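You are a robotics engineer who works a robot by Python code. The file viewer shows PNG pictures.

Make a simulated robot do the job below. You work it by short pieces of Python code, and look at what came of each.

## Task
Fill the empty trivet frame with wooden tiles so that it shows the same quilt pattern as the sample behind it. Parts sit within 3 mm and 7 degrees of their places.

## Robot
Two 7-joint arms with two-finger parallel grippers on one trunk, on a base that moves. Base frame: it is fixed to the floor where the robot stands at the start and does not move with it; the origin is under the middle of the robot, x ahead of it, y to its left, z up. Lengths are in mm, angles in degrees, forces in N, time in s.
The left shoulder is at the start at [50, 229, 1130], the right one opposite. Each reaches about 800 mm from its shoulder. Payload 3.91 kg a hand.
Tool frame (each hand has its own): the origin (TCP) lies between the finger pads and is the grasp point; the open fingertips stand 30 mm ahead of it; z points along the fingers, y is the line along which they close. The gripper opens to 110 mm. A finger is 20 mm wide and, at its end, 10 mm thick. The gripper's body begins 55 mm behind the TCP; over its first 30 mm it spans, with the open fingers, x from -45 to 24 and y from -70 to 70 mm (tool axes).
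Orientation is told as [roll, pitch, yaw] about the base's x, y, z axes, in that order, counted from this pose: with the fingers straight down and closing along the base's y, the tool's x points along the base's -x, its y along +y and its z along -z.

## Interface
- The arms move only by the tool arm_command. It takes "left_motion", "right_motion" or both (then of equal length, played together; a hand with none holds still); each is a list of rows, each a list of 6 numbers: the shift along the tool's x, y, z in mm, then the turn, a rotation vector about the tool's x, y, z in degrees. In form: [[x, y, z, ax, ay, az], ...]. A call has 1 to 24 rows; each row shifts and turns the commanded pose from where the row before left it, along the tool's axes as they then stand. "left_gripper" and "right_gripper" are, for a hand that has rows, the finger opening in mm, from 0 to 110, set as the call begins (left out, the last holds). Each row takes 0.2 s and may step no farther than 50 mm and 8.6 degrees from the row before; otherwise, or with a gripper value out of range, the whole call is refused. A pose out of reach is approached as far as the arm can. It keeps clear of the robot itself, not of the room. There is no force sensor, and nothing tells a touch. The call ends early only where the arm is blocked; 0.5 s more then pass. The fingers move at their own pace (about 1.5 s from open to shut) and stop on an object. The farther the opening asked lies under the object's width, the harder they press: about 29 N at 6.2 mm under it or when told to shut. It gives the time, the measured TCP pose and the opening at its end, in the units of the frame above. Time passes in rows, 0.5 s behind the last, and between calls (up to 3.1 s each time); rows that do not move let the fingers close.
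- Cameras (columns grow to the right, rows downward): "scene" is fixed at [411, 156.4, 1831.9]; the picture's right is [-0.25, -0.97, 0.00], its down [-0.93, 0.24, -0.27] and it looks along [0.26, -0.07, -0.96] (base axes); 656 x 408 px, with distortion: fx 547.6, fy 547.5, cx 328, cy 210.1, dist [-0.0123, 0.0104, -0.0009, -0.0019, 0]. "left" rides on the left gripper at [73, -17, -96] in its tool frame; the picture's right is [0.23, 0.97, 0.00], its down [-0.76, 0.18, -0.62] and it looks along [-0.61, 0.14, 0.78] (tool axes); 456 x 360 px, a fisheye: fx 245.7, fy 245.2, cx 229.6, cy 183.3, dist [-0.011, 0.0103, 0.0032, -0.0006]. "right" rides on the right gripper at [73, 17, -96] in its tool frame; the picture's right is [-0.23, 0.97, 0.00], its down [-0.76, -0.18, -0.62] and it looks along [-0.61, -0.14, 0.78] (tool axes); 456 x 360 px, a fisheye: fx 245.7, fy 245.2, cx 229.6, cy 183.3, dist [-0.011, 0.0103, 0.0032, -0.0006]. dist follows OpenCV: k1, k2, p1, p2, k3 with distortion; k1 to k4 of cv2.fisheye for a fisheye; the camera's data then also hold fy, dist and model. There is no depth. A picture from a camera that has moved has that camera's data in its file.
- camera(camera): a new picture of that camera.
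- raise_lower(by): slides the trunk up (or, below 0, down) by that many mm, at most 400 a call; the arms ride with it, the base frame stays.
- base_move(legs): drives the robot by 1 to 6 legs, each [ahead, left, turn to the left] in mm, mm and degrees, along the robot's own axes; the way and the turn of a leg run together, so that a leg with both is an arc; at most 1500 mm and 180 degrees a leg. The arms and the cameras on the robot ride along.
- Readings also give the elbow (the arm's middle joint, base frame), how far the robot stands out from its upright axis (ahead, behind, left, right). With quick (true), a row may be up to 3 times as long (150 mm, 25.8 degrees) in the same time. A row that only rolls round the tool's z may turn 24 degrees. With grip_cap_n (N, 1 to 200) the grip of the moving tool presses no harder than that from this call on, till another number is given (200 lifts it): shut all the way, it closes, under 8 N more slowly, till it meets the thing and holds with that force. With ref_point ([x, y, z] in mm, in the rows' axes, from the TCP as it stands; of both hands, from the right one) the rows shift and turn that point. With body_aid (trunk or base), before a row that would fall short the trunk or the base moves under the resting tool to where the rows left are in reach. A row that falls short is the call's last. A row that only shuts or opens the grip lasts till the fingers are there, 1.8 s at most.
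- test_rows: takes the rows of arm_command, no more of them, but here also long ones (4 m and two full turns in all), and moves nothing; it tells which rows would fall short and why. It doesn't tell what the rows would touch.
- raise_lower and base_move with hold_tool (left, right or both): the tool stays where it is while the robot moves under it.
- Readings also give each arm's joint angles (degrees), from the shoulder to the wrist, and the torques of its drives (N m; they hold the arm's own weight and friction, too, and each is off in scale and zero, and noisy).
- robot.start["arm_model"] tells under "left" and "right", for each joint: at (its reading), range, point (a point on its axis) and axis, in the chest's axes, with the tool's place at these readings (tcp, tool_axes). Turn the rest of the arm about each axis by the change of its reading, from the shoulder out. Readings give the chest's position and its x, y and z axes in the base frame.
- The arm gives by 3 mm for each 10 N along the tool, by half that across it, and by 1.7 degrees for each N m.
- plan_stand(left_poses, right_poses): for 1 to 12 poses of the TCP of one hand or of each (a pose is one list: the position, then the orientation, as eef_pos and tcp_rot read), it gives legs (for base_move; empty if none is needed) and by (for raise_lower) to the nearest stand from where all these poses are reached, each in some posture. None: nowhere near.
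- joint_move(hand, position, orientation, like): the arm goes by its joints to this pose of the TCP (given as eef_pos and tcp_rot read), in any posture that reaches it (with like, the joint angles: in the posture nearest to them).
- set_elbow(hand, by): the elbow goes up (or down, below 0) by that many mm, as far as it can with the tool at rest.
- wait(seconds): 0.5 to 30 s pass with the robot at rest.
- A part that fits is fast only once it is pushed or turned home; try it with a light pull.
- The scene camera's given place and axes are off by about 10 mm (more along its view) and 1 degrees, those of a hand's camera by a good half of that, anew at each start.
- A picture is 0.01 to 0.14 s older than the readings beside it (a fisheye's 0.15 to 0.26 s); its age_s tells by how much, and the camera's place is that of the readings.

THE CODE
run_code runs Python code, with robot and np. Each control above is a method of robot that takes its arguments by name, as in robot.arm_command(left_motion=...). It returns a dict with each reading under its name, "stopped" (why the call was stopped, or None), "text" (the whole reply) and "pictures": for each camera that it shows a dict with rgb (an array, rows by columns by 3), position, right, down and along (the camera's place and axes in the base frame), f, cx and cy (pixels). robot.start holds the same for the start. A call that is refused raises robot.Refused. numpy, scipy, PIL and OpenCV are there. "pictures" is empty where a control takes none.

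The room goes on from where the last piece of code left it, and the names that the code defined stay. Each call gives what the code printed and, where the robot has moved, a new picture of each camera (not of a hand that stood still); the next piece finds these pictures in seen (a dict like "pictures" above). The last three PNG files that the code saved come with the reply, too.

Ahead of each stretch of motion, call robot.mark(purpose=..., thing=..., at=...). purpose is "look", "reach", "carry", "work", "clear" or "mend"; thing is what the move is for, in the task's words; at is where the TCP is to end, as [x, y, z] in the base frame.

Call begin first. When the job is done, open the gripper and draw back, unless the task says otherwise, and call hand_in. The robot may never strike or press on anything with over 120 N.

Request:
begin()

```text
The code runs in /workdir/runs/start0.
clock: 0.0
left_eef_pos: [387.8, 152.8, 1108.1]
left_tcp_rot: [0.0, -0.1, 0.1]
left_grip_width: 110.1
left_joint angles: [108.1, 41.6, -80.0, 109.7, -69.2, 105.6, -107.8]
left_joint torques: [10.47, -1.65, 3.87, -2.52, -0.02, 0.04, 0.21]
left_elbow: [280.4, 419.7, 1207.7]
right_eef_pos: [381.1, -168.6, 1125.7]
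right_tcp_rot: [-0.1, -0.1, 0.0]
right_grip_width: 109.9
right_joint angles: [100.6, 41.8, -66.7, 109.6, -70.8, 115.2, -106.1]
right_joint torques: [10.98, -2.08, 5.4, -1.53, 0.04, -0.08, -0.14]
right_elbow: [287.7, -424.7, 1182.3]
trunk travel left (down, up): [-350.0, 153.0]
robot x, y, heading: [-2.2, -4.0, -0.0]
stands out: [433.0, 295.0, 483.0, 490.0]
chest position: [0.8, 0.1, 1130.3]
chest axes: [[1.0, 0.0, 0.0], [0.0, 1.0, 0.0], [0.0, 0.0, 1.0]]
at 0 s; pictures: scene, right, left
```

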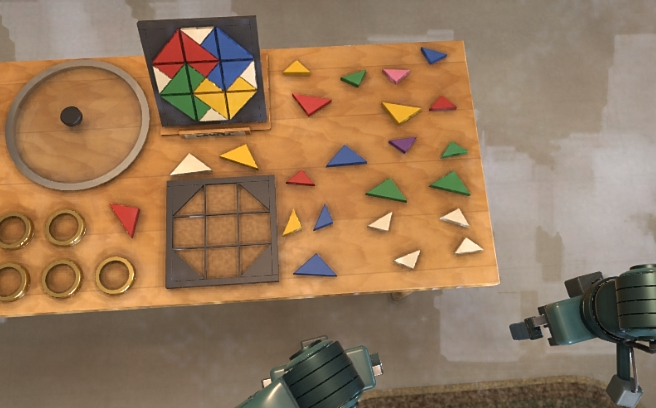

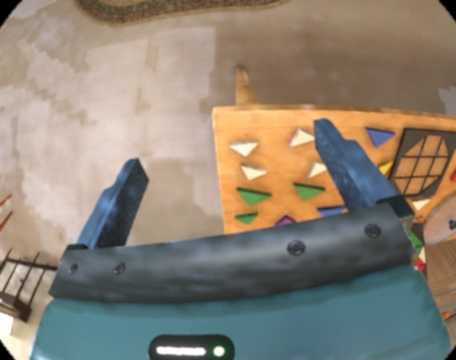

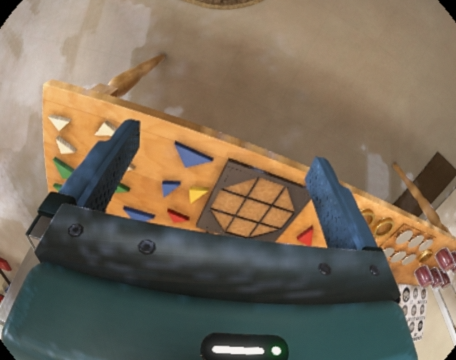

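```python
import cv2, numpy as np
from PIL import Image
print(robot.start.keys())
for k,v in robot.start['pictures'].items():
    print(k,{a:(b if a!='rgb' else b.shape) for a,b in v.items()})
print(robot.start['arm_model'])
im=robot.start['pictures']['scene']['rgb']
def crop(im,x0,y0,x1,y1,s,name):
    c=cv2.resize(im[y0:y1,x0:x1],None,fx=s,fy=s,interpolation=cv2.INTER_CUBIC)
    Image.fromarray(c).save(name)
crop(im,125,5,285,145,7,'a.png')
crop(im,150,135,340,300,6,'b.png')
crop(im,265,30,510,290,4,'c.png')
```

```text
dict_keys(['stopped', 'text', 'clock', 'left_eef_pos', 'left_tcp_rot', 'left_grip_width', 'left_joint angles', 'left_joint torques', 'left_elbow', 'right_eef_pos', 'right_tcp_rot', 'right_grip_width', 'right_joint angles', 'right_joint torques', 'right_elbow', 'trunk travel left (down, up)', 'robot x, y, heading', 'stands out', 'chest position', 'chest axes', 'pictures', 'arm_model'])
scene {'position': array([ 411. ,  156.4, 1831.9]), 'right': array([-0.2479, -0.9688,  0.    ]), 'down': array([-0.9324,  0.2386, -0.2715]), 'along': array([ 0.263 , -0.0673, -0.9624]), 'f': 547.6, 'cx': 328.0, 'cy': 210.1, 'fy': 547.5, 'dist': array([-0.0123,  0.0104, -0.0009, -0.0019,  0.    ]), 'model': 'radial', 'age_s': 0.127, 'rgb': (408, 656, 3)}
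right {'position': array([ 308.3, -153.5, 1221.5]), 'right': array([2.281e-01, 9.736e-01, 7.000e-04]), 'down': array([ 0.7619, -0.1789,  0.6226]), 'along': array([ 0.6063, -0.1415, -0.7826]), 'f': 245.7, 'cx': 229.6, 'cy': 183.3, 'fy': 245.2, 'dist': array([-0.011 ,  0.0103,  0.0032, -0.0006]), 'model': 'fisheye', 'age_s': 0.192, 'rgb': (360, 456, 3)}
left {'position': array([ 314.9,  135.2, 1204. ]), 'right': array([-0.2274,  0.9738, -0.0023]), 'down': array([0.7604, 0.1791, 0.6243]), 'along': array([ 0.6082,  0.1403, -0.7812]), 'f': 245.7, 'cx': 229.6, 'cy': 183.3, 'fy': 245.2, 'dist': array([-0.011 ,  0.0103,  0.0032, -0.0006]), 'model': 'fisheye', 'age_s': 0.196, 'rgb': (360, 456, 3)}
{'left': {'at': [108.12, 41.63, -79.97, 109.66, -69.18, 105.58, -107.83], 'range': [[-66.0, 170.0], [-23.0, 147.0], [-147.0, 147.0], [2.0, 144.0], [-164.0, 164.0], [-115.0, 115.0], [-172.0, 172.0]], 'point': [[50.0, 164.6, 0.0], [50.0, 229.0, 0.0], [116.1, 290.8, 21.6], [281.6, 420.2, 79.4], [327.2, 339.8, 112.1], [387.4, 152.8, 167.1], [387.5, 152.7, 112.1]], 'axis': [[0.0, -1.0, 0.0], [-0.311, 0.0, 0.9504], [-0.7104, -0.6643, -0.2324], [0.4162, -0.1302, -0.8999], [-0.2955, 0.9166, -0.2692], [0.9517, 0.307, 0.0008], [-0.001, 0.0004, 1.0]], 'slides': [False, False, False, False, False, False, False], 'tcp': [387.6, 152.7, -22.9], 'tool_axes': [[-1.0, -0.0009, -0.001], [-0.0009, 1.0, -0.0004], [0.001, -0.0004, -1.0]]}, 'right': {'at': [100.59, 41.75, -66.75, 109.64, -70.82, 115.16, -106.13], 'range': [[-66.0, 170.0], [-23.0, 147.0], [-147.0, 147.0], [2.0, 144.0], [-164.0, 164.0], [-115.0, 115.0], [-172.0, 172.0]], 'point': [[50.0, -164.6, 0.0], [50.0, -229.0, 0.0], [118.2, -290.9, 12.7], [287.9, -421.7, 52.5], [329.4, -346.2, 99.3], [380.8, -168.8, 186.0], [380.8, -168.8, 131.0]], 'axis':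 [[0.0, -1.0, 0.0], [0.1838, 0.0, -0.983], [0.7333, -0.6659, 0.1371], [-0.4272, -0.2945, 0.8548], [0.2516, 0.8694, 0.4253], [-0.9606, 0.2779, 0.0], [0.0, 0.0001, -1.0]], 'slides': [False, False, False, False, False, False, False], 'tcp': [380.8, -168.8, -4.0], 'tool_axes': [[-1.0, 0.0001, 0.0], [0.0001, 1.0, 0.0001], [0.0, 0.0001, -1.0]]}}
at 0 s; pictures: a.png, b.png, c.png
```

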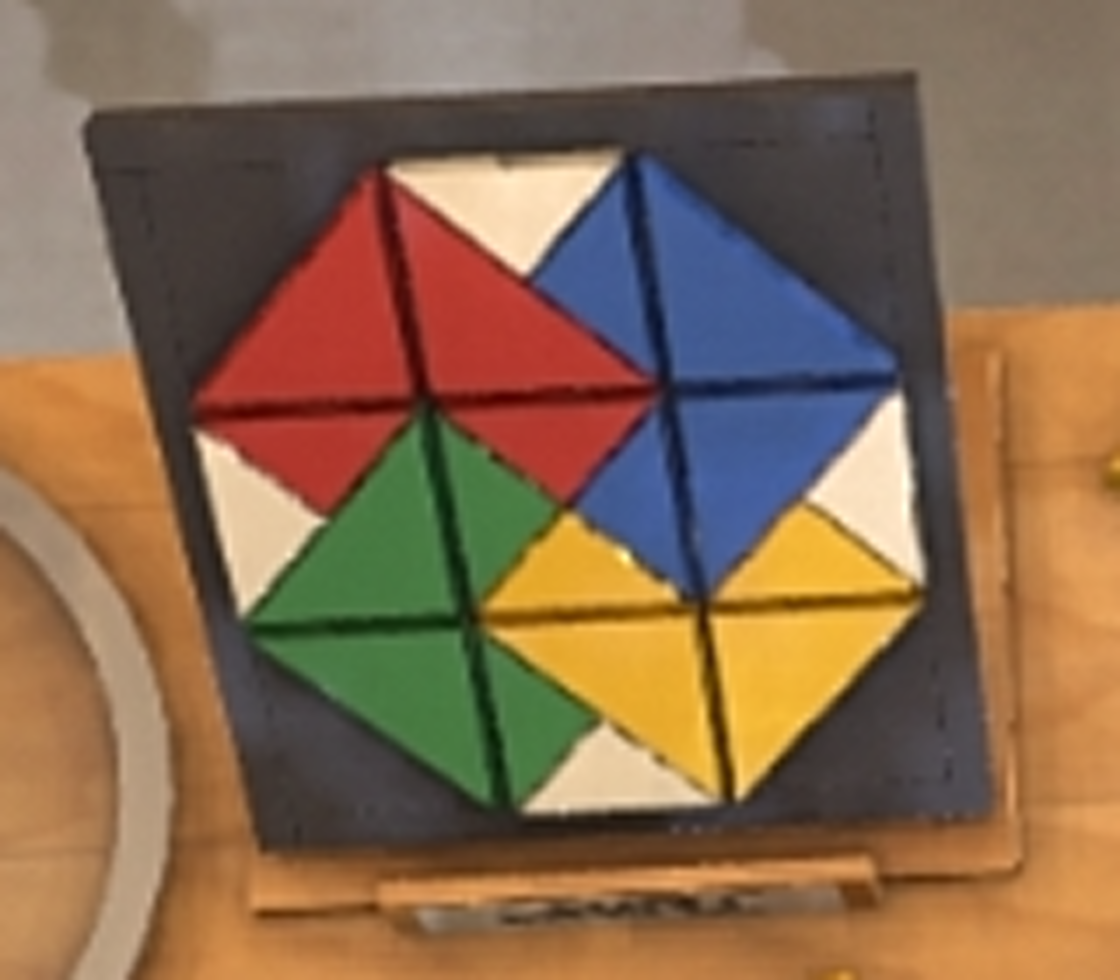

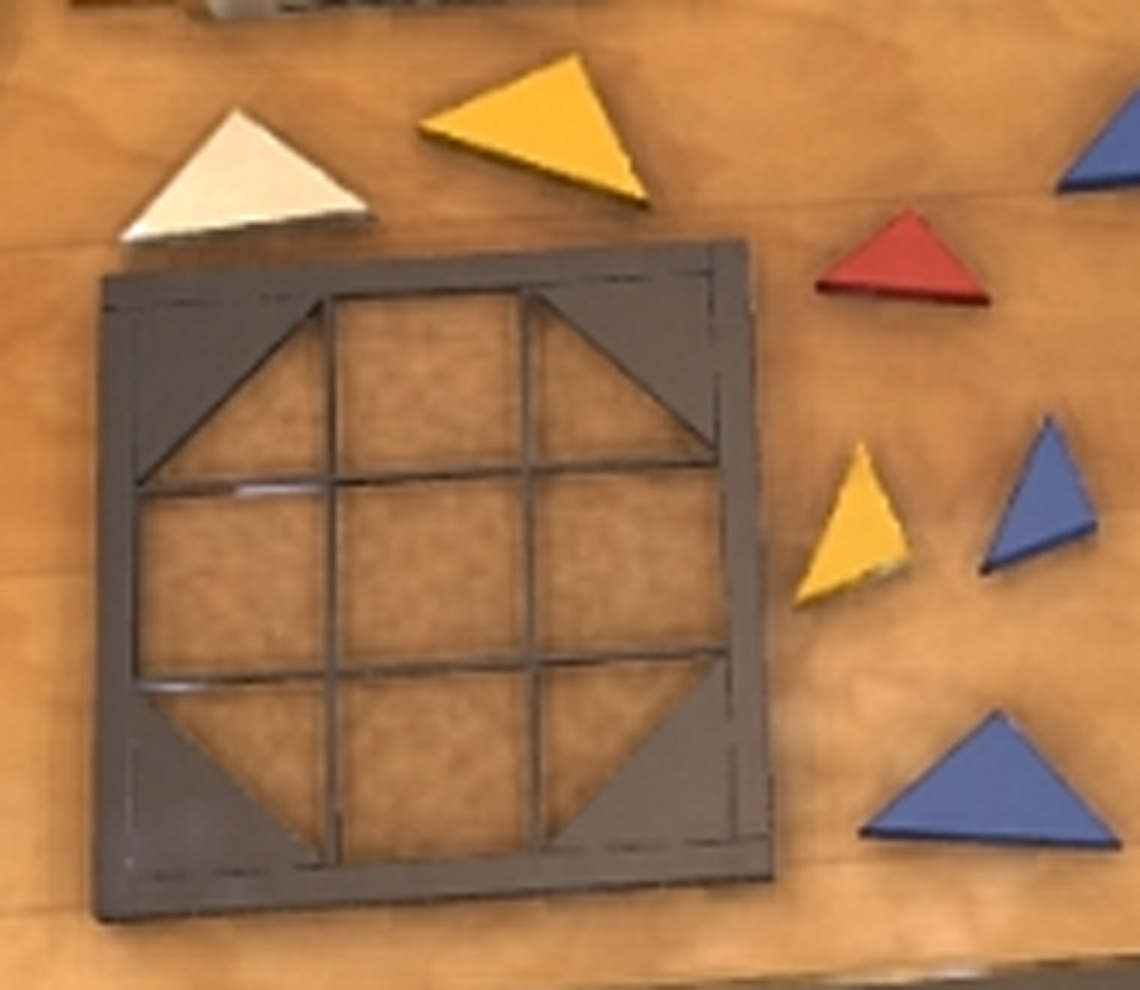

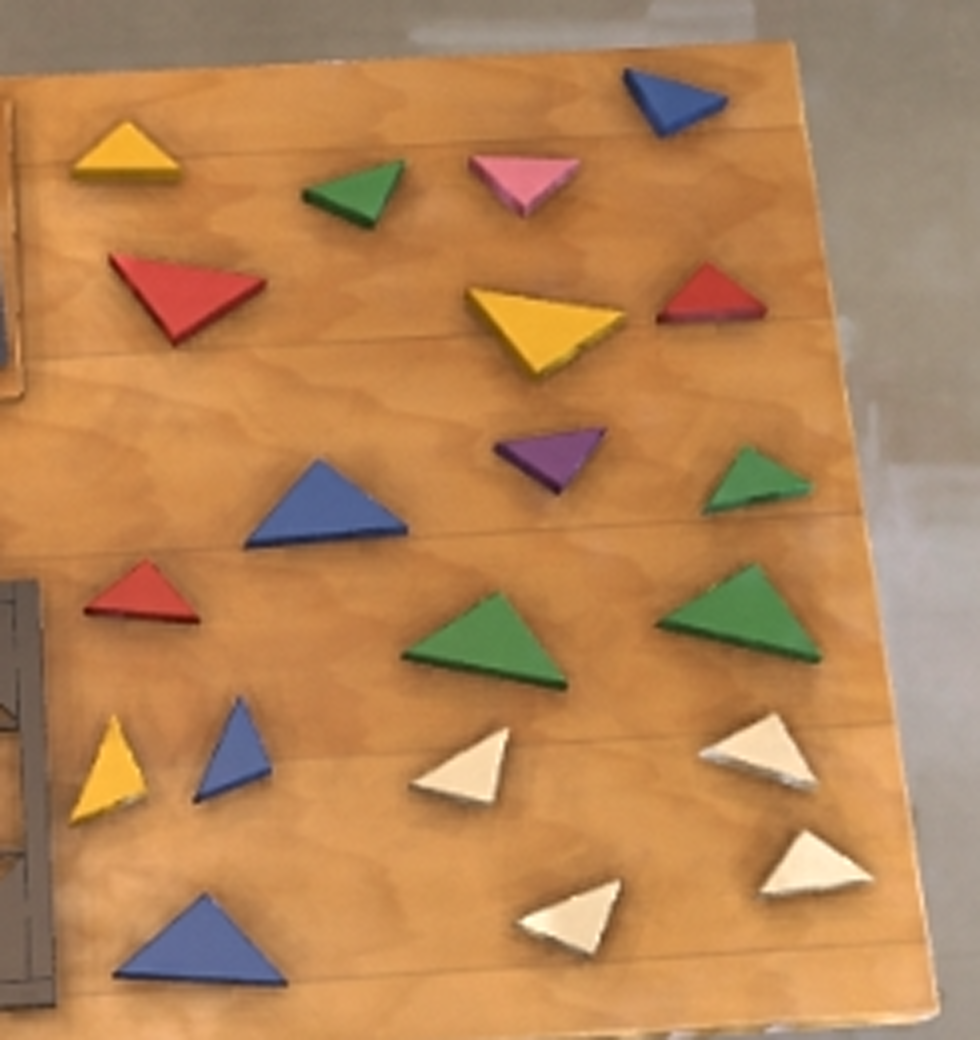

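```python
import time
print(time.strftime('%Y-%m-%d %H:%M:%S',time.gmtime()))
r=robot.camera(camera='scene'); print(r.keys()); print(r['text'])
def grab(cam,n=1):
    ps=[robot.camera(camera=cam) for _ in range(n)]
    p=dict(ps[-1]['pictures'][cam]); 
    p['avg']=np.mean([q['pictures'][cam]['rgb'].astype(np.float32) for q in ps],0)
    p['sd']=np.std([q['pictures'][cam]['rgb'].astype(np.float32) for q in ps],0).mean()
    p['r']={k:v for k,v in ps[-1].items() if k!='pictures'}
    return p
S0=grab('scene',6); L0=grab('left',6); R0=grab('right',6)
print(S0['sd'],L0['sd'],R0['sd'],R0['r'])
def u8(a): return np.clip(a,0,255).astype(np.uint8)
crop(u8(L0['avg']),20,60,340,260,4,'a.png')
crop(u8(R0['avg']),200,60,456,260,5,'b.png')
crop(u8(S0['avg']),100,5,510,320,3,'c.png')
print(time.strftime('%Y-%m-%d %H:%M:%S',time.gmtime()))
```

```text
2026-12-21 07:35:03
dict_keys(['stopped', 'text', 'taken', 'pictures'])
taken
0.70630014 2.8922007 2.804927 {'stopped': None, 'text': 'taken', 'taken': ''}
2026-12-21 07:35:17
at 0 s; pictures: a.png, b.png, c.png
```

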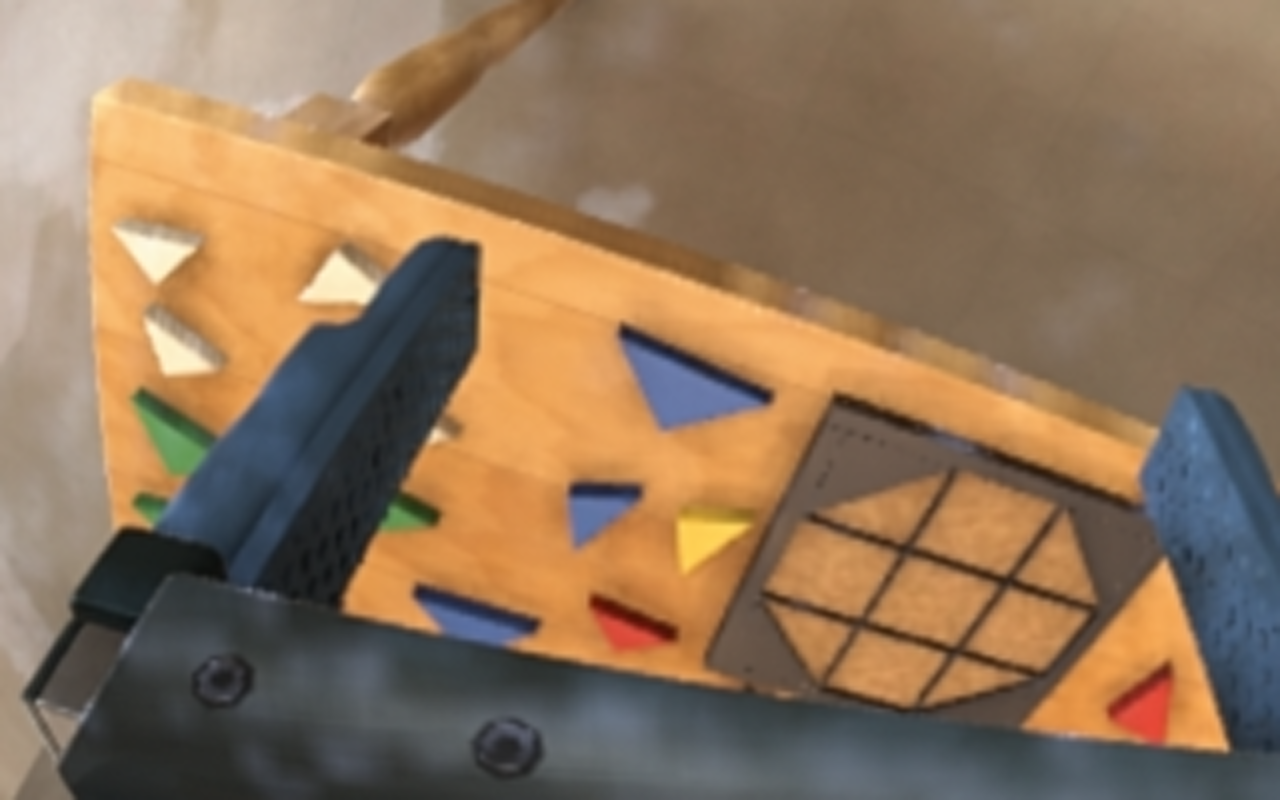

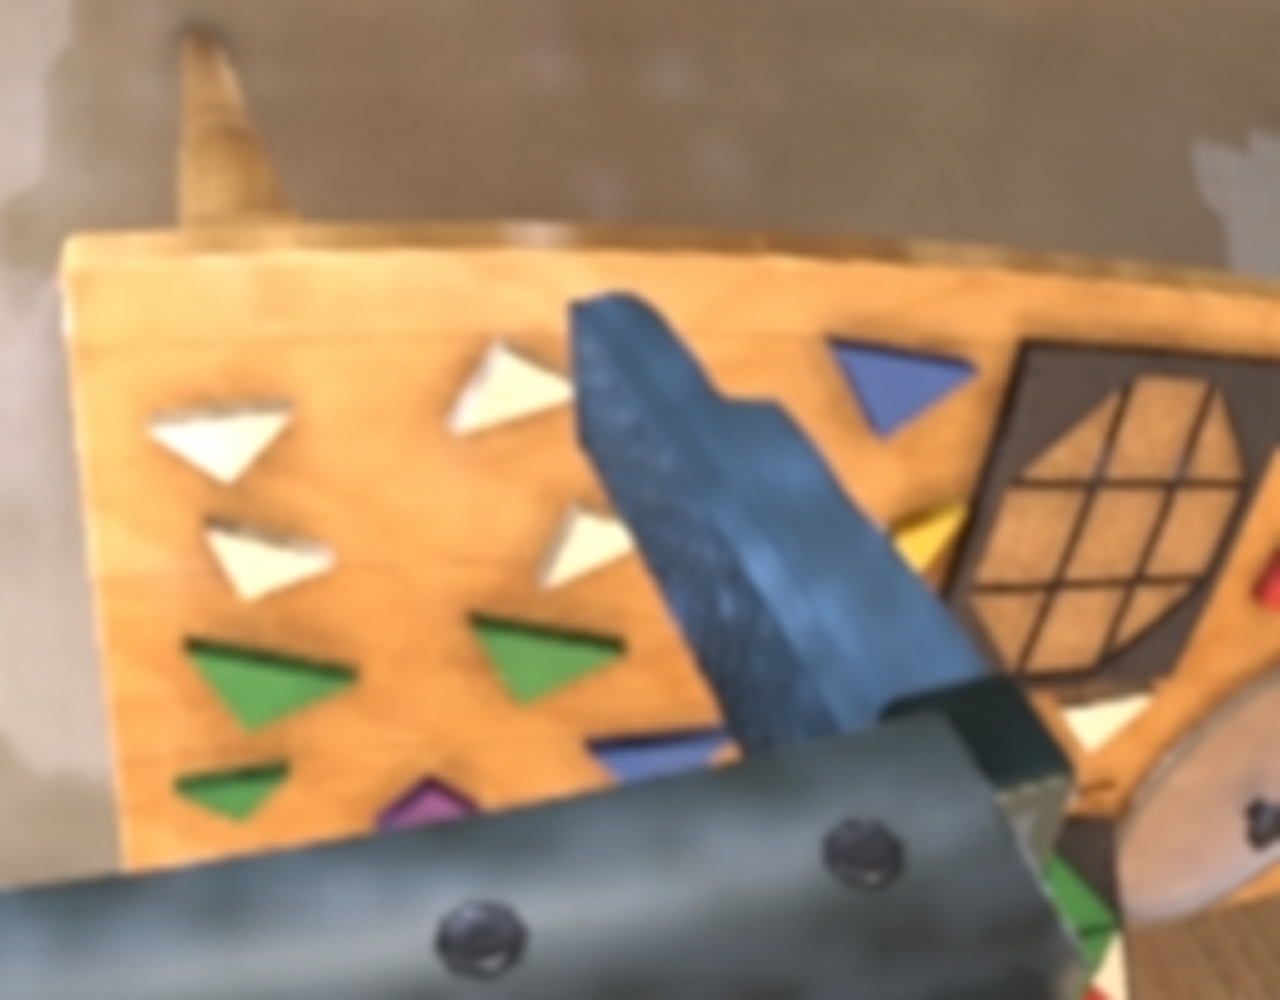

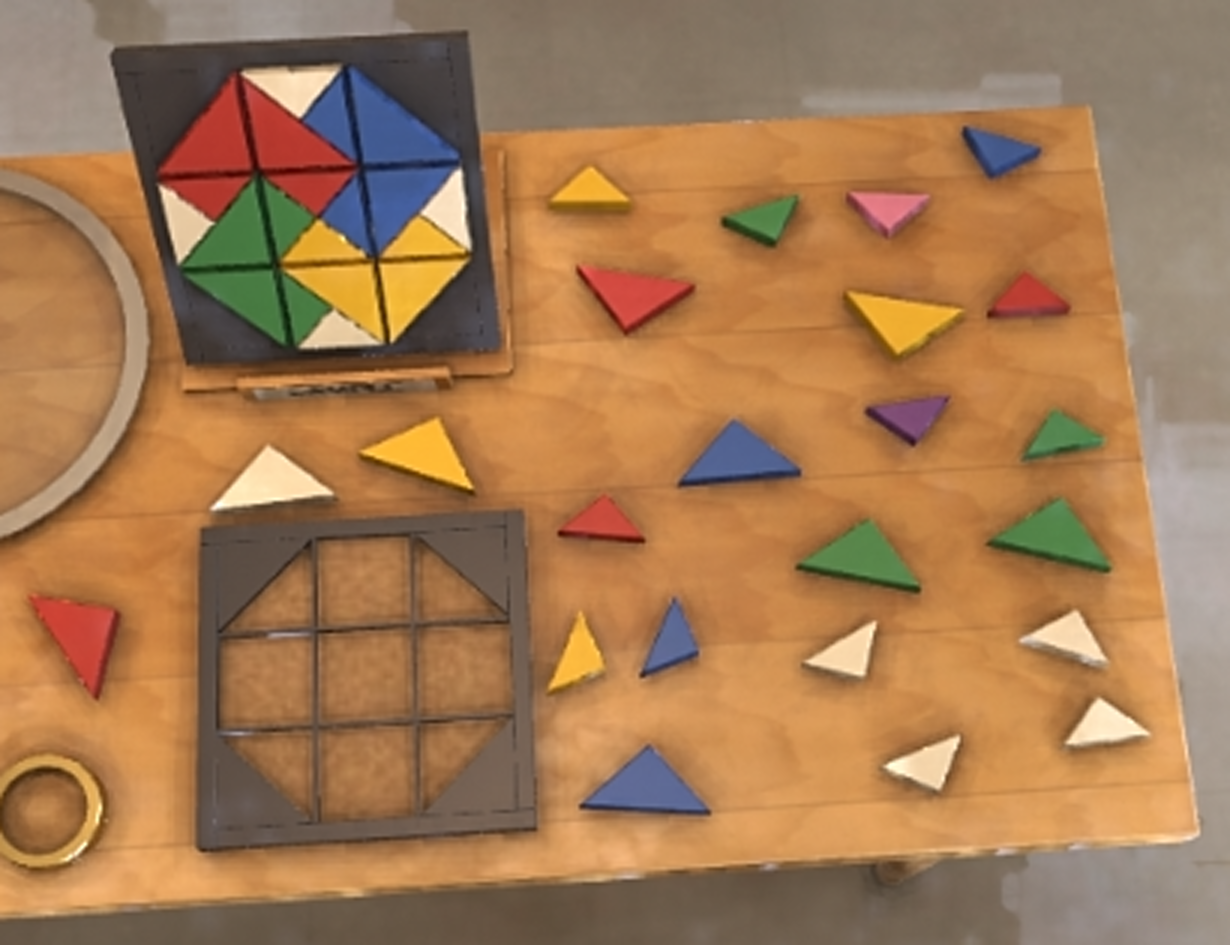

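```python
from scipy.spatial.transform import Rotation as Rot
from scipy.optimize import least_squares
def camR(p):
    M=np.stack([p['right'],p['down'],p['along']],1)
    U,_,Vt=np.linalg.svd(M); return U@Vt
def intr(p): return dict(f=p['f'],fy=p['fy'],cx=p['cx'],cy=p['cy'],dist=np.array(p['dist']),model=p['model'])
def projc(K,Xc):
    Xc=np.atleast_2d(Xc); d=K['dist']
    if K['model']=='fisheye':
        r=np.hypot(Xc[:,0],Xc[:,1]); th=np.arctan2(r,Xc[:,2])
        t2=th*th; thd=th*(1+t2*(d[0]+t2*(d[1]+t2*(d[2]+t2*d[3]))))
        s=thd/np.maximum(r,1e-9); x=Xc[:,0]*s; y=Xc[:,1]*s
    else:
        a=Xc[:,0]/Xc[:,2]; b=Xc[:,1]/Xc[:,2]; r2=a*a+b*b
        k=1+d[0]*r2+d[1]*r2*r2+d[4]*r2**3
        x=a*k+2*d[2]*a*b+d[3]*(r2+2*a*a); y=b*k+d[2]*(r2+2*b*b)+2*d[3]*a*b
    return np.stack([K['f']*x+K['cx'],K['fy']*y+K['cy']],1)
def rayc(K,uv):
    uv=np.atleast_2d(np.array(uv,float)); d=K['dist']
    x=(uv[:,0]-K['cx'])/K['f']; y=(uv[:,1]-K['cy'])/K['fy']
    if K['model']=='fisheye':
        thd=np.hypot(x,y); th=thd.copy()
        for _ in range(15):
            t2=th*th; th=thd/(1+t2*(d[0]+t2*(d[1]+t2*(d[2]+t2*d[3]))))
        s=np.sin(th)/np.maximum(thd,1e-9); return np.stack([x*s,y*s,np.cos(th)],1)
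    a,b=x.copy(),y.copy()
    for _ in range(15):
        r2=a*a+b*b;k=1+d[0]*r2+d[1]*r2*r2+d[4]*r2**3
        a,b=(x-2*d[2]*a*b-d[3]*(r2+2*a*a))/k,(y-d[2]*(r2+2*b*b)-2*d[3]*a*b)/k
    v=np.stack([a,b,np.ones_like(a)],1); return v/np.linalg.norm(v,axis=1,keepdims=True)
class Cam:
    def __init__(s,K,R,t): s.K=K;s.R=R;s.t=np.array(t,float)
    def proj(s,X): return projc(s.K,(np.atleast_2d(X)-s.t)@s.R)
    def ray(s,uv): return rayc(s.K,uv)@s.R.T
    def onz(s,uv,z):
        d=s.ray(uv); return s.t+d*((z-s.t[2])/d[:,2])[:,None]
def nomcam(p): return Cam(intr(p),camR(p),p['position'])
cS,cL,cR=nomcam(S0),nomcam(L0),nomcam(R0)
def tri(obs):
    A=np.zeros((3,3));b=np.zeros(3)
    for c,uv in obs:
        d=c.ray(uv)[0];P=np.eye(3)-np.outer(d,d);A+=P;b+=P@c.t
    X=np.linalg.solve(A,b); return X,[np.round(c.proj(X)[0]-uv,1) for c,uv in obs]
def uc(x,y,x0,y0,s): return np.array([(x+.5)/s-.5+x0,(y+.5)/s-.5+y0])
l=lambda x,y:(cL,uc(x,y,20,60,4)); rr=lambda x,y:(cR,uc(x,y,200,60,5)); sc=lambda x,y:(cS,uc(x,y,100,5,3))
for n,o in dict(blueapex=[l(665,431),rr(882,439),sc(650,744)],cream=[l(157,284),rr(228,485),sc(1099,698)],cream2=[l(165,377),rr(247,602),sc(1076,610)],
   x1=[l(908,549),rr(1096,486),sc(417,721)],x2=[l(1011,580),rr(1176,486),sc(317,727)],x3=[l(866,621),rr(1059,586),sc(414,626)],x4=[l(962,651),rr(1139,585),sc(316,631)]).items():
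    print(n,tri(o)); print('   LR',tri(o[:2])[0])
```

```text
blueapex (array([618.60805557, 118.93283219, 787.64515346]), [array([3.5, 0.7]), array([0., 0.]), array([ 3.8, -0.8])])
   LR [610.74256964 112.01306916 798.41262495]
cream (array([ 573.75603205, -175.23112207,  798.34929146]), [array([2.4, 0.5]), array([ 3.7, -1.5]), array([ 6.8, -1.6])])
   LR [ 575.31110175 -183.27079155  797.16252233]
cream2 (array([ 633.22755572, -178.60353213,  800.67868279]), [array([2.4, 0.4]), array([ 3.4, -1.3]), array([ 6.8, -1.6])])
   LR [ 634.72778734 -186.53560449  799.96735539]
x1 (array([671.6864002 , 264.1966851 , 785.55124666]), [array([2.8, 0.9]), array([-0.6, -0.2]), array([ 2.6, -0.7])])
   LR [660.91947145 253.76535265 798.20946621]
x2 (array([684.03746515, 330.2337425 , 783.74318338]), [array([1.9, 0.9]), array([-0.6, -0.2]), array([ 1.6, -0.3])])
   LR [674.33681805 320.26340739 794.62922428]
x3 (array([734.2737788 , 253.79699689, 787.09167392]), [array([2.1, 1. ]), array([-0.5, -0.4]), array([ 2.1, -0.5])])
   LR [723.9473049  245.53778081 797.31162818]
x4 (array([746.44753755, 318.24114821, 788.43996832]), [array([1.5, 0.9]), array([-0.5, -0.4]), array([ 1.4, -0.3])])
   LR [737.31393499 310.25442105 797.15453566]
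at 0 s; pictures: none, as the robot has not moved
```

```python
def rect(cam,img,z,xr,yr,s,ang=0,org=(0,0)):
    # top view: up = +u (ahead), left = +v ; (u,v) axes turned by ang about org
    us=np.arange(xr[1],xr[0],-1/s); vs=np.arange(yr[1],yr[0],-1/s)
    U,V=np.meshgrid(us,vs,indexing='ij'); a=np.radians(ang)
    X=org[0]+U*np.cos(a)-V*np.sin(a); Y=org[1]+U*np.sin(a)+V*np.cos(a)
    uv=cam.proj(np.stack([X.ravel(),Y.ravel(),np.full(X.size,z)],1)).astype(np.float32)
    return cv2.remap(img,uv[:,0].reshape(X.shape),uv[:,1].reshape(X.shape),cv2.INTER_CUBIC)
T=u8(rect(cS,S0['avg'],797,(450,1200),(-300,650),1.3)).copy()
for x in range(500,1200,100):
    y=int((1200-x)*1.3); cv2.line(T,(0,y),(T.shape[1],y),(255,255,255),1); cv2.putText(T,str(x),(2,y-3),0,.5,(0,0,0),1)
for yy in range(-200,650,100):
    x=int((650-yy)*1.3); cv2.line(T,(x,0),(x,T.shape[0]),(255,255,255),1); cv2.putText(T,str(yy),(x+2,15),0,.5,(0,0,0),1)
Image.fromarray(T).save('a.png')
```

```text
at 0 s; pictures: a.png
```

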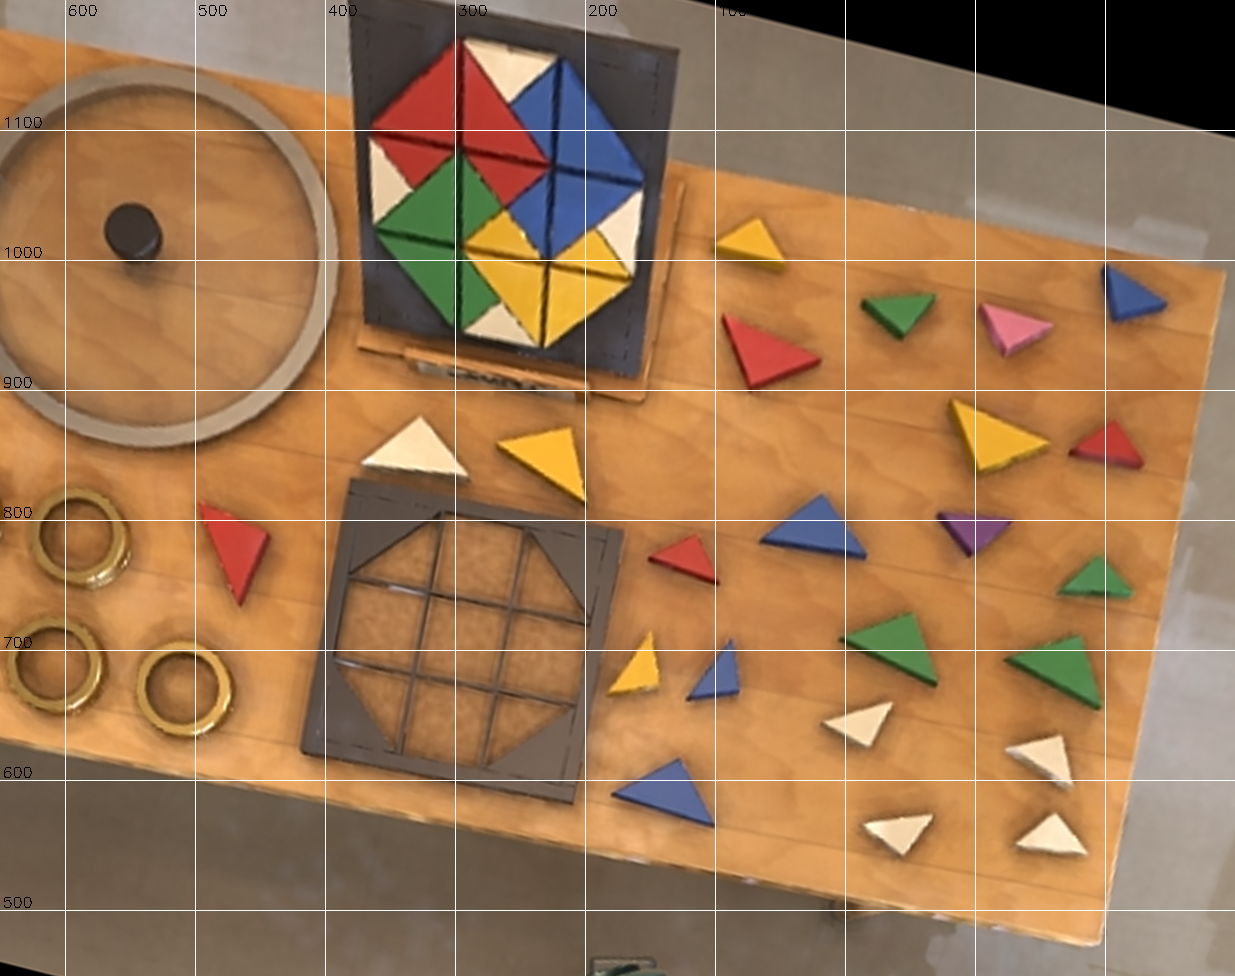

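```python
print('leg foot',tri([(cL,np.array([164,55.])),(cR,np.array([240,67.]))]))
print('leg foot L floor',cL.onz([164,55],0),cR.onz([240,67],0),' other leg',cL.onz([395,163],0))
print('table corner',tri([l(95,100),rr(62,272),sc(1198,835)]))
P=[[975,-220,830,0,0,0],[1010,70,830,0,0,0],[780,470,830,0,0,0],[560,-160,830,0,0,0],[640,360,830,0,0,0],[590,140,830,0,0,0]]
for name,kw in dict(right=dict(right_poses=P),left=dict(left_poses=P),rightnear=dict(right_poses=P[:2]+P[3:]),both=dict(left_poses=[P[1],P[2],P[4],P[5]],right_poses=[P[0],P[3],[700,240,830,0,0,0]]),far=dict(left_poses=[[1250,300,830,0,0,0]]),far2=dict(left_poses=[[1100,300,830,0,0,0]])).items():
    try: print(name,robot.plan_stand(**kw)['text'])
    except Exception as e: print(name,'ERR',e)
crop(u8(L0['avg']),0,0,456,360,2.5,'a.png');crop(u8(R0['avg']),0,0,456,360,2.5,'b.png')
```

```text
leg foot (array([ 570.98262169, -158.85195342,  -88.01357566]), [array([-0.2,  0.7]), array([-0.1, -0.7])])
leg foot L floor [[ 550.00057582 -138.53773793    0.        ]] [[ 556.87403203 -158.62077992    0.        ]]  other leg [[ 814.74297718 1424.03800467    0.        ]]
table corner (array([ 474.24346782, -215.39668848,  785.27963391]), [array([ 2.4, -0.2]), array([ 5.6, -1.5]), array([ 8.2, -1.9])])
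right legs: None
by: None
left legs: None
by: None
rightnear legs: None
by: None
both legs: None
by: None
far legs: [[1200.0, 0.0, 0.0], [0.0, 0.0, -30.0]]
by: -300.0
far2 legs: [[1200.0, 0.0, 0.0], [0.0, 0.0, -15.0]]
by: 0.0
at 0 s; pictures: scene, a.png, b.png
```

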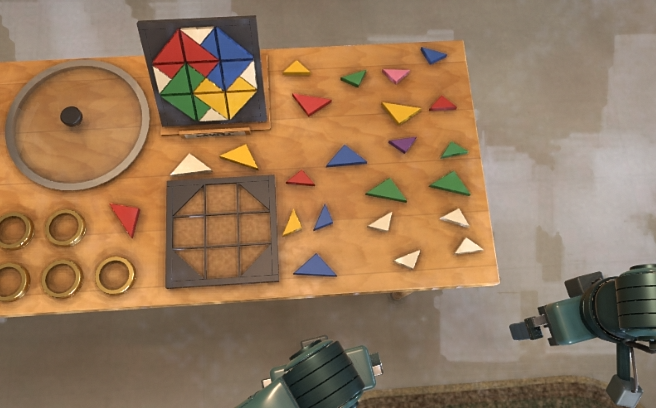

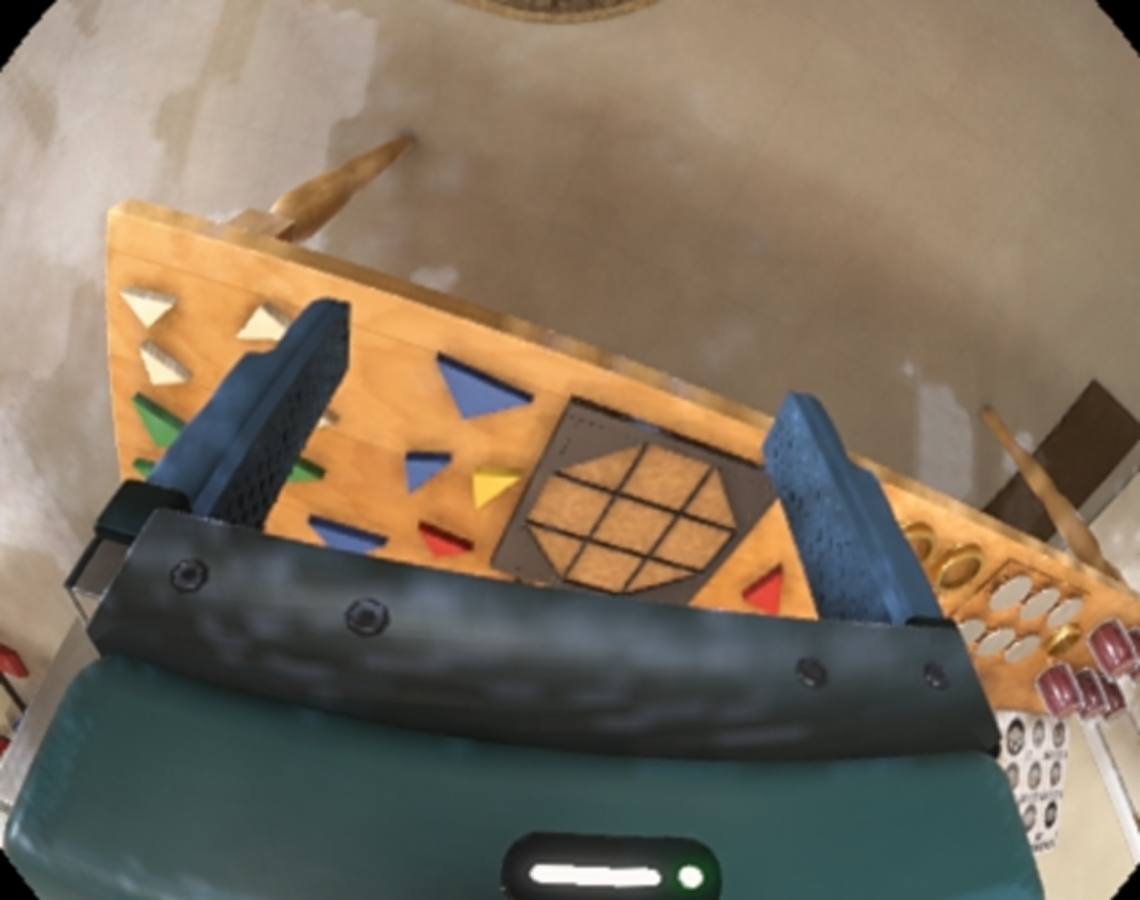

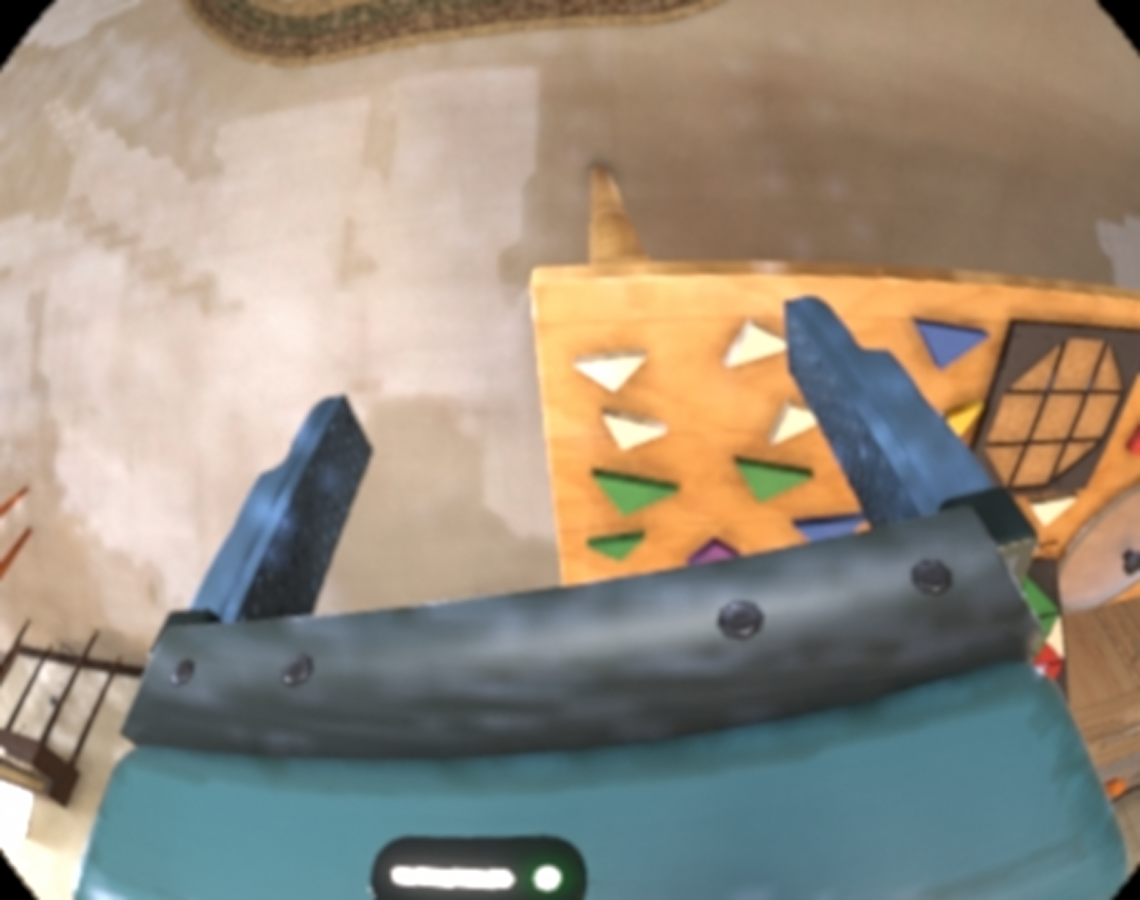

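```python
def ps(**kw):
    try: return robot.plan_stand(**kw)['text'].replace('\n',' ')
    except Exception as e: return 'ERR '+str(e)
for x in (650,700,750,800,850,900,950,1000):
    print(x,'L',ps(left_poses=[[x,229,830,0,0,0]]),' R',ps(right_poses=[[x,0,830,0,0,0]]))
for p in P[:3]:
    print(p,ps(left_poses=[p]),ps(right_poses=[p]))
```

```text
650 L legs: [[150.0, 0.0, 0.0]] by: 0.0  R legs: [[150.0, 75.0, 0.0]] by: 0.0
700 L legs: [[225.0, 0.0, 0.0]] by: 0.0  R legs: [[225.0, 75.0, 0.0]] by: 0.0
750 L legs: [[225.0, 0.0, 0.0]] by: 0.0  R legs: [[225.0, 225.0, 0.0]] by: 0.0
800 L legs: [[225.0, 0.0, 0.0], [0.0, 0.0, -15.0]] by: 0.0  R legs: [[300.0, 150.0, 0.0]] by: 0.0
850 L legs: [[375.0, 150.0, 0.0]] by: 0.0  R legs: [[375.0, 150.0, 0.0]] by: 0.0
900 L legs: [[375.0, 150.0, 0.0], [0.0, 0.0, -15.0]] by: 0.0  R legs: [[375.0, 225.0, 0.0]] by: 0.0
950 L legs: [[375.0, 150.0, 0.0], [0.0, 0.0, -15.0]] by: -100.0  R legs: [[300.0, 150.0, 0.0], [0.0, 0.0, 30.0]] by: -100.0
1000 L legs: [[300.0, 150.0, 0.0], [0.0, 0.0, -60.0]] by: 0.0  R legs: [[300.0, 150.0, 0.0], [0.0, 0.0, 60.0]] by: -100.0
[975, -220, 830, 0, 0, 0] legs: [[450.0, -525.0, 0.0]] by: 0.0 legs: [[375.0, -450.0, 0.0], [0.0, 0.0, 60.0]] by: -100.0
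[1010, 70, 830, 0, 0, 0] legs: [[675.0, -525.0, 0.0]] by: 0.0 legs: [[300.0, 150.0, 0.0], [0.0, 0.0, 60.0]] by: -100.0
[780, 470, 830, 0, 0, 0] legs: [[300.0, 150.0, 0.0]] by: 0.0 legs: [[375.0, 375.0, 0.0]] by: 0.0
at 0 s; pictures: scene
```

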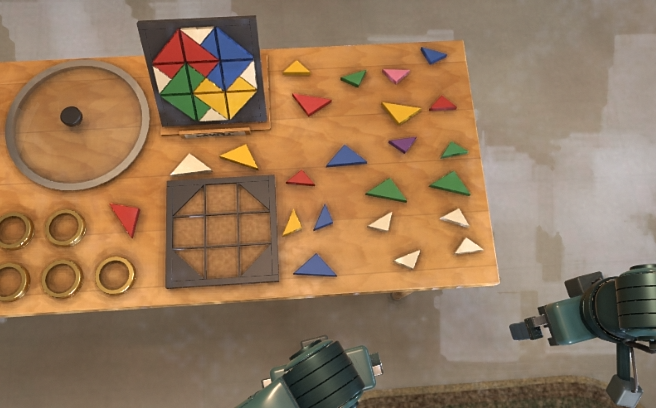

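```python
ZT=797.
# corners read off the enlarged picture: apex, and the two ends of the long side
raw={'Ys1':[(591,166),(550,199),(631,199)],'RL1':[(627,327),(693,284),(577,265)],'Gs1':[(774,237),(798,196),(723,219)],'Pink':[(889,230),(930,194),(847,192)],
'Bs1':[(993,170),(1041,147),(963,126)],'YL1':[(898,350),(963,309),(845,291)],'Rs1':[(1026,272),(988,309),(1070,305)],'Purple':[(914,439),(949,396),(866,410)],
'Gs2':[(1057,410),(1022,456),(1104,436)],'BL1':[(735,419),(679,482),(801,469)],'Rs2':[(606,494),(559,531),(645,538)],'GL1':[(869,520),(797,565),(920,588)],
'GL2':[(1062,498),(989,541),(1110,567)],'Ys2':[(606,669),(581,612),(548,691)],'Bs2':[(698,650),(675,598),(641,674)],'Cs1':[(864,675),(877,621),(803,661)],
'Cs2':[(1076,610),(1019,640),(1108,662)],'Cs3':[(1099,698),(1065,744),(1149,732)],'Cs4':[(937,789),(961,735),(883,766)],'BL2':[(650,744),(582,805),(710,811)],
'YL2':[(440,417),(359,453),(473,489)],'CL':[(268,445),(211,509),(335,495)],'RL2':[(118,610),(29,595),(97,697)]}
T0={}
for n,c in raw.items():
    X=cS.onz([uc(x,y,100,5,3) for x,y in c],ZT)[:,:2]
    m=(X[1]+X[2])/2; h=X[2]-X[1]; nn=np.array([-h[1],h[0]]); nn/=np.linalg.norm(nn)
    if nn@(X[0]-m)<0: nn=-nn
    T0[n]=dict(m=m,a=np.degrees(np.arctan2(nn[1],nn[0])))
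    print(n,np.round(X.mean(0)),round(T0[n]['a']),'hyp',round(np.linalg.norm(h),1),'alt',round(nn@(X[0]-m),1))
Fc=cS.onz([uc(x,y,150,135,6) for x,y in [(103,277),(745,240),(773,876),(94,913)]],ZT-2); print(Fc.round(1),[np.linalg.norm(Fc[i]-Fc[i-1]).round(1) for i in range(4)],Fc.mean(0))
Fx=cS.onz([uc(x,y,150,135,6) for x,y in [(331,481),(529,470),(535,661),(333,674)]],ZT-5); print(Fx.round(1),[np.linalg.norm(Fx[i]-Fx[i-1]).round(1) for i in range(4)],Fx.mean(0))
# sample pose
suv=np.array([uc(x,y,125,5,7) for x,y in [(84,128),(918,84),(993,815),(259,850)]])
W=np.mean([np.linalg.norm(Fc[i]-Fc[i-1]) for i in range(4)])
Q=np.array([[1,1,0],[1,-1,0],[-1,-1,0],[-1,1,0]])*W/2
f=lambda p:(cS.proj(Rot.from_rotvec(p[:3]).apply(Q)+p[3:])-suv).ravel()
o=least_squares(f,[0,-.6,-.2,1000,250,860]); print(o.fun.round(1),Rot.from_rotvec(o.x[:3]).as_euler('xyz',degrees=True),(Rot.from_rotvec(o.x[:3]).apply(Q)+o.x[3:]).round())
PP=[[975,-220,830,0,0,-120],[1010,70,830,0,0,-100],[780,470,830,0,0,-20]]
print(ps(right_poses=PP)); print(ps(right_poses=PP[:2])); print(ps(right_poses=[[940,-220,830,0,0,-120],[760,440,830,0,0,-20]]));print(ps(right_poses=[[980,70,830,0,0,-120],[760,440,830,0,0,-20]]))
```

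```text
Ys1 [1015.   70.] -14 hyp 57.1 alt 26.2
RL1 [929.  61.] 155 hyp 82.1 alt 40.2
Gs1 [962. -43.] -175 hyp 56.1 alt 24.8
Pink [ 950. -130.] 164 hyp 58.7 alt 29.1
Bs1 [ 975. -219.] 149 hyp 57.5 alt 28.1
YL1 [ 865. -115.] 156 hyp 82.5 alt 38.1
Rs1 [ 859. -204.] -11 hyp 57.2 alt 26.8
Purple [794. -99.] 176 hyp 57.8 alt 26.4
Gs2 [ 755. -194.] 0 hyp 58.3 alt 26.0
BL1 [793.  22.] -8 hyp 82.5 alt 40.8
Rs2 [771. 120.] -19 hyp 57.3 alt 28.6
GL1 [704. -39.] -25 hyp 82.3 alt 40.2
GL2 [ 687. -167.] -27 hyp 81.3 alt 40.8
Ys2 [684. 158.] -125 hyp 56.9 alt 29.5
Bs2 [680.  97.] -127 hyp 55.8 alt 27.7
Cs1 [644. -13.] -166 hyp 55.9 alt 27.2
Cs2 [ 618. -155.] -29 hyp 59.1 alt 29.4
Cs3 [ 557. -160.] -6 hyp 55.2 alt 26.6
Cs4 [561. -42.] -173 hyp 54.7 alt 26.3
BL2 [591. 135.] -17 hyp 81.2 alt 41.3
YL2 [848. 226.] -33 hyp 81.7 alt 41.6
CL [852. 329.] -7 hyp 82.6 alt 41.2
RL2 [780. 468.] -68 hyp 85.7 alt 41.5
[[833.1 380.6 795. ]
 [792.9 170.8 795. ]
 [582.9 209.5 795. ]
 [624.5 419.6 795. ]] [np.float64(212.2), np.float64(213.6), np.float64(213.5), np.float64(214.1)] [708.35892159 295.14823014 795.        ]
[[746.  320.9 792. ]
 [733.6 257.3 792. ]
 [670.4 268.5 792. ]
 [682.3 332.5 792. ]] [np.float64(64.7), np.float64(64.8), np.float64(64.2), np.float64(65.1)] [708.10052571 294.80766999 792.        ]
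[-0.  -0.4 -0.1  0.4  0.1 -0.3  0.1  0.3] [  2.31625366 -54.44780634 -12.20765778] [[1070.  343.  976.]
 [1031.  133.  971.]
 [ 910.  159.  798.]
 [ 948.  369.  803.]]
legs: [[300.0, 150.0, 0.0], [0.0, 0.0, 60.0]] by: -100.0
legs: [[300.0, 150.0, 0.0], [0.0, 0.0, 60.0]] by: -100.0
legs: [[300.0, 150.0, 0.0], [0.0, 0.0, 60.0]] by: -100.0
legs: [[300.0, 150.0, 0.0], [0.0, 0.0, 60.0]] by: 0.0
at 0 s; pictures: scene
```

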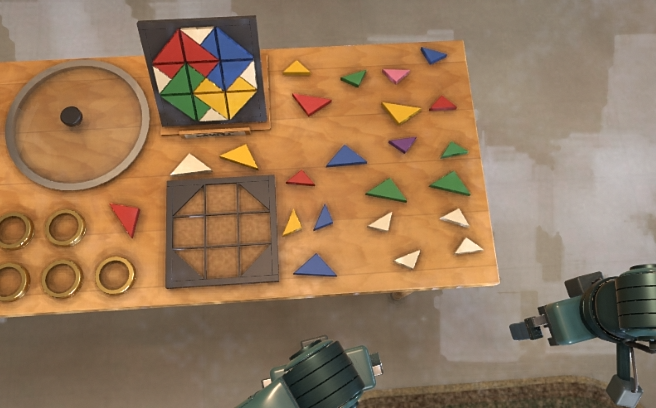

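```python
AM=robot.start['arm_model']
def fk(q,h='right',full=False):
    m=AM[h]; R=np.eye(3); t=np.zeros(3); pts=[];axs=[]
    for i in range(7):
        a=np.array(m['axis'][i]);a=a/np.linalg.norm(a);p=np.array(m['point'][i])
        pts.append(R@p+t);axs.append(R@a)
        Ri=Rot.from_rotvec(a*np.radians(q[i]-m['at'][i])).as_matrix()
        t=R@(p-Ri@p)+t; R=R@Ri
    P=R@np.array(m['tcp'])+t; RT=R@np.array(m['tool_axes']).T
    return (P,RT,np.array(pts),np.array(axs)) if full else (P,RT)
R00=np.diag([-1.,1,-1])
def Rz(a): return Rot.from_euler('z',a,degrees=True).as_matrix()
def toolR(rpy): return Rot.from_euler('xyz',rpy,degrees=True).as_matrix()@R00
RNG=np.array(AM['right']['range'])
def ik(P,R,q0,h='right',it=60):
    q=np.array(q0,float); mid=RNG.mean(1); hw=(RNG[:,1]-RNG[:,0])/2
    for k in range(it):
        p,r,pts,axs=fk(q,h,True)
        e=np.r_[(P-p)/300,Rot.from_matrix(R@r.T).as_rotvec()]
        J=np.vstack([np.cross(axs,p-pts).T/300,axs.T])
        Jp=J.T@np.linalg.inv(J@J.T+1e-4*np.eye(6))
        g=-((q-mid)/hw)**5*0.3*(k<it-8)
        dq=np.degrees(Jp@e+(np.eye(7)-Jp@J)@g); dq*=min(1,20/np.abs(dq).max())
        q=q+dq; q[6]=(q[6]+180)%360-180
    p,r,pts,_=fk(q,h,True)
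    return q,np.linalg.norm(P-p),pts[3]
print(fk(robot.start['right_joint angles']))
def evalstand(b,hd,zc,poses):
    Rb=Rz(hd)
    for n,(x,y,yaw) in poses.items():
        P=Rb.T@(np.array([x,y,822.])-[b[0],b[1],zc]); R=Rb.T@toolR([0,0,yaw])
        q,e,el=ik(P,R,AM['right']['at'])
        print(n,yaw,q.round(),round(e,1),(Rb@el+[b[0],b[1],zc]).round(),'margin',np.minimum(q-RNG[:,0],RNG[:,1]-q)[:6].min().round())
poses=dict(Bs1=(975,-219,-121),Ys1=(1015,70,76),RL2=(780,468,-158),Cs4=(561,-42,-83),Cs3=(557,-160,-96),BL2=(591,135,-107),Cs1=(644,-13,-76),F=(708,295,-100),Fn=(635,310,-100),Ffl=(765,340,-100))
for b,hd,zc in [((365,240),15,1160),((340,220),30,1160),((365,300),20,1200)]:
    print(b,hd,zc); evalstand(b,hd,zc,poses)
crop(u8(S0['avg']),490,250,656,408,6,'a.png');crop(u8(S0['avg']),220,320,400,408,6,'b.png')
```

```text
(array([ 380.89178182, -169.19053098,   -3.64561982]), array([[-9.99998366e-01,  1.80962463e-03,  5.28846626e-05],
       [ 1.80965687e-03,  9.99998183e-01,  6.16139889e-04],
       [-5.17795841e-05,  6.16234585e-04, -9.99999814e-01]]))
(365, 240) 15 1160
Bs1 -121 [ 67.  61. -82.  44. -89.  73. -62.] 0.0 [ 689. -182. 1097.] margin 42.0
Ys1 76 [ 74.  37. -89.  53. -96.  76. 136.] 0.0 [ 758.  -67. 1088.] margin 39.0
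RL2 -158 [  75.  -10.  -98.   58. -100.   78.   63.] 0.0 [ 734.  179. 1080.] margin 13.0
Cs4 -83 [  25.  103.  -90.  152. -149.   53.  -12.] 0.0 [ 531. -270. 1206.] margin -8.0
Cs3 -96 [  36.  122. -105.  138. -129.   30.  -35.] 0.0 [ 455. -255. 1279.] margin 6.0
BL2 -107 [  57.   51. -103.  146. -134.   87.   41.] 0.0 [ 700. -144. 1041.] margin -2.0
Cs1 -76 [  30.   92.  -74.  143. -127.   64.  -28.] 0.0 [ 563. -265. 1154.] margin 1.0
F -100 [  77.   22. -104.  110. -109.   77.   27.] 0.0 [ 774.   11. 1087.] margin 34.0
Fn -100 [  77.   14. -108.  117. -111.   78.   42.] 0.0 [ 773.   53. 1084.] margin 27.0
Ffl -100 [  78.   15. -102.   93. -103.   76.   16.] 0.0 [ 775.   50. 1090.] margin 38.0
(340, 220) 30 1160
Bs1 -121 [ 51.  81. -75.  52. -79.  68. -61.] 0.0 [ 697. -189. 1122.] margin 47.0
Ys1 76 [ 68.  58. -83.  64. -96.  75. 140.] 0.0 [ 771.  -86. 1094.] margin 40.0
RL2 -158 [ 77.   8. -98.  68. -98.  76.  70.] 0.0 [ 770.  177. 1088.] margin 31.0
Cs4 -83 [  44.  114. -123.  153. -162.   47.   -3.] 0.0 [ 570. -247. 1232.] margin -9.0
Cs3 -96 [  47.  135. -127.  137. -134.   24.  -34.] 0.0 [ 477. -234. 1292.] margin 7.0
BL2 -107 [  44.   63.  -94.  150. -140.   86.   46.] 0.0 [ 725. -132. 1046.] margin -6.0
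Cs1 -76 [  28.  106.  -85.  146. -135.   49.  -15.] 0.0 [ 625. -231. 1218.] margin -2.0
F -100 [  73.   38. -100.  116. -111.   78.   31.] 0.0 [ 797.   17. 1082.] margin 28.0
Fn -100 [  74.   29. -105.  122. -114.   79.   47.] 0.0 [ 797.   66. 1079.] margin 22.0
Ffl -100 [  76.   32.  -99.  100. -105.   76.   21.] 0.0 [ 800.   52. 1089.] margin 39.0
(365, 300) 20 1200
Bs1 -121 [ 60.  55. -78.  11. -80.  71. -87.] 0.0 [ 732.  -70. 1106.] margin 9.0
Ys1 76 [ 66.  49. -84.  56. -96.  71. 131.] 0.0 [ 753.  -39. 1113.] margin 44.0
RL2 -158 [  72.    8. -100.   77. -105.   74.   71.] 0.0 [ 774.  181. 1101.] margin 31.0
Cs4 -83 [  45.  112. -122.  140. -155.   37.  -19.] 0.0 [ 517. -201. 1263.] margin 4.0
Cs3 -96 [  39.  120. -119.  122. -124.   15.  -44.] 0.0 [ 494. -191. 1304.] margin 22.0
BL2 -107 [  22.   71.  -83.  146. -150.   78.   27.] 0.0 [ 633. -152. 1092.] margin -2.0
Cs1 -76 [  24.  102.  -85.  135. -135.   42.  -30.] 0.0 [ 579. -193. 1244.] margin 9.0
F -100 [  65.   39. -101.  119. -121.   77.   25.] 0.0 [ 766.   10. 1089.] margin 25.0
Fn -100 [  65.   31. -107.  125. -126.   80.   41.] 0.0 [ 771.   50. 1077.] margin 19.0
Ffl -100 [  69.   32. -100.  103. -113.   74.   17.] 0.0 [ 780.   53. 1100.] margin 41.0
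at 0 s; pictures: a.png, b.png
```

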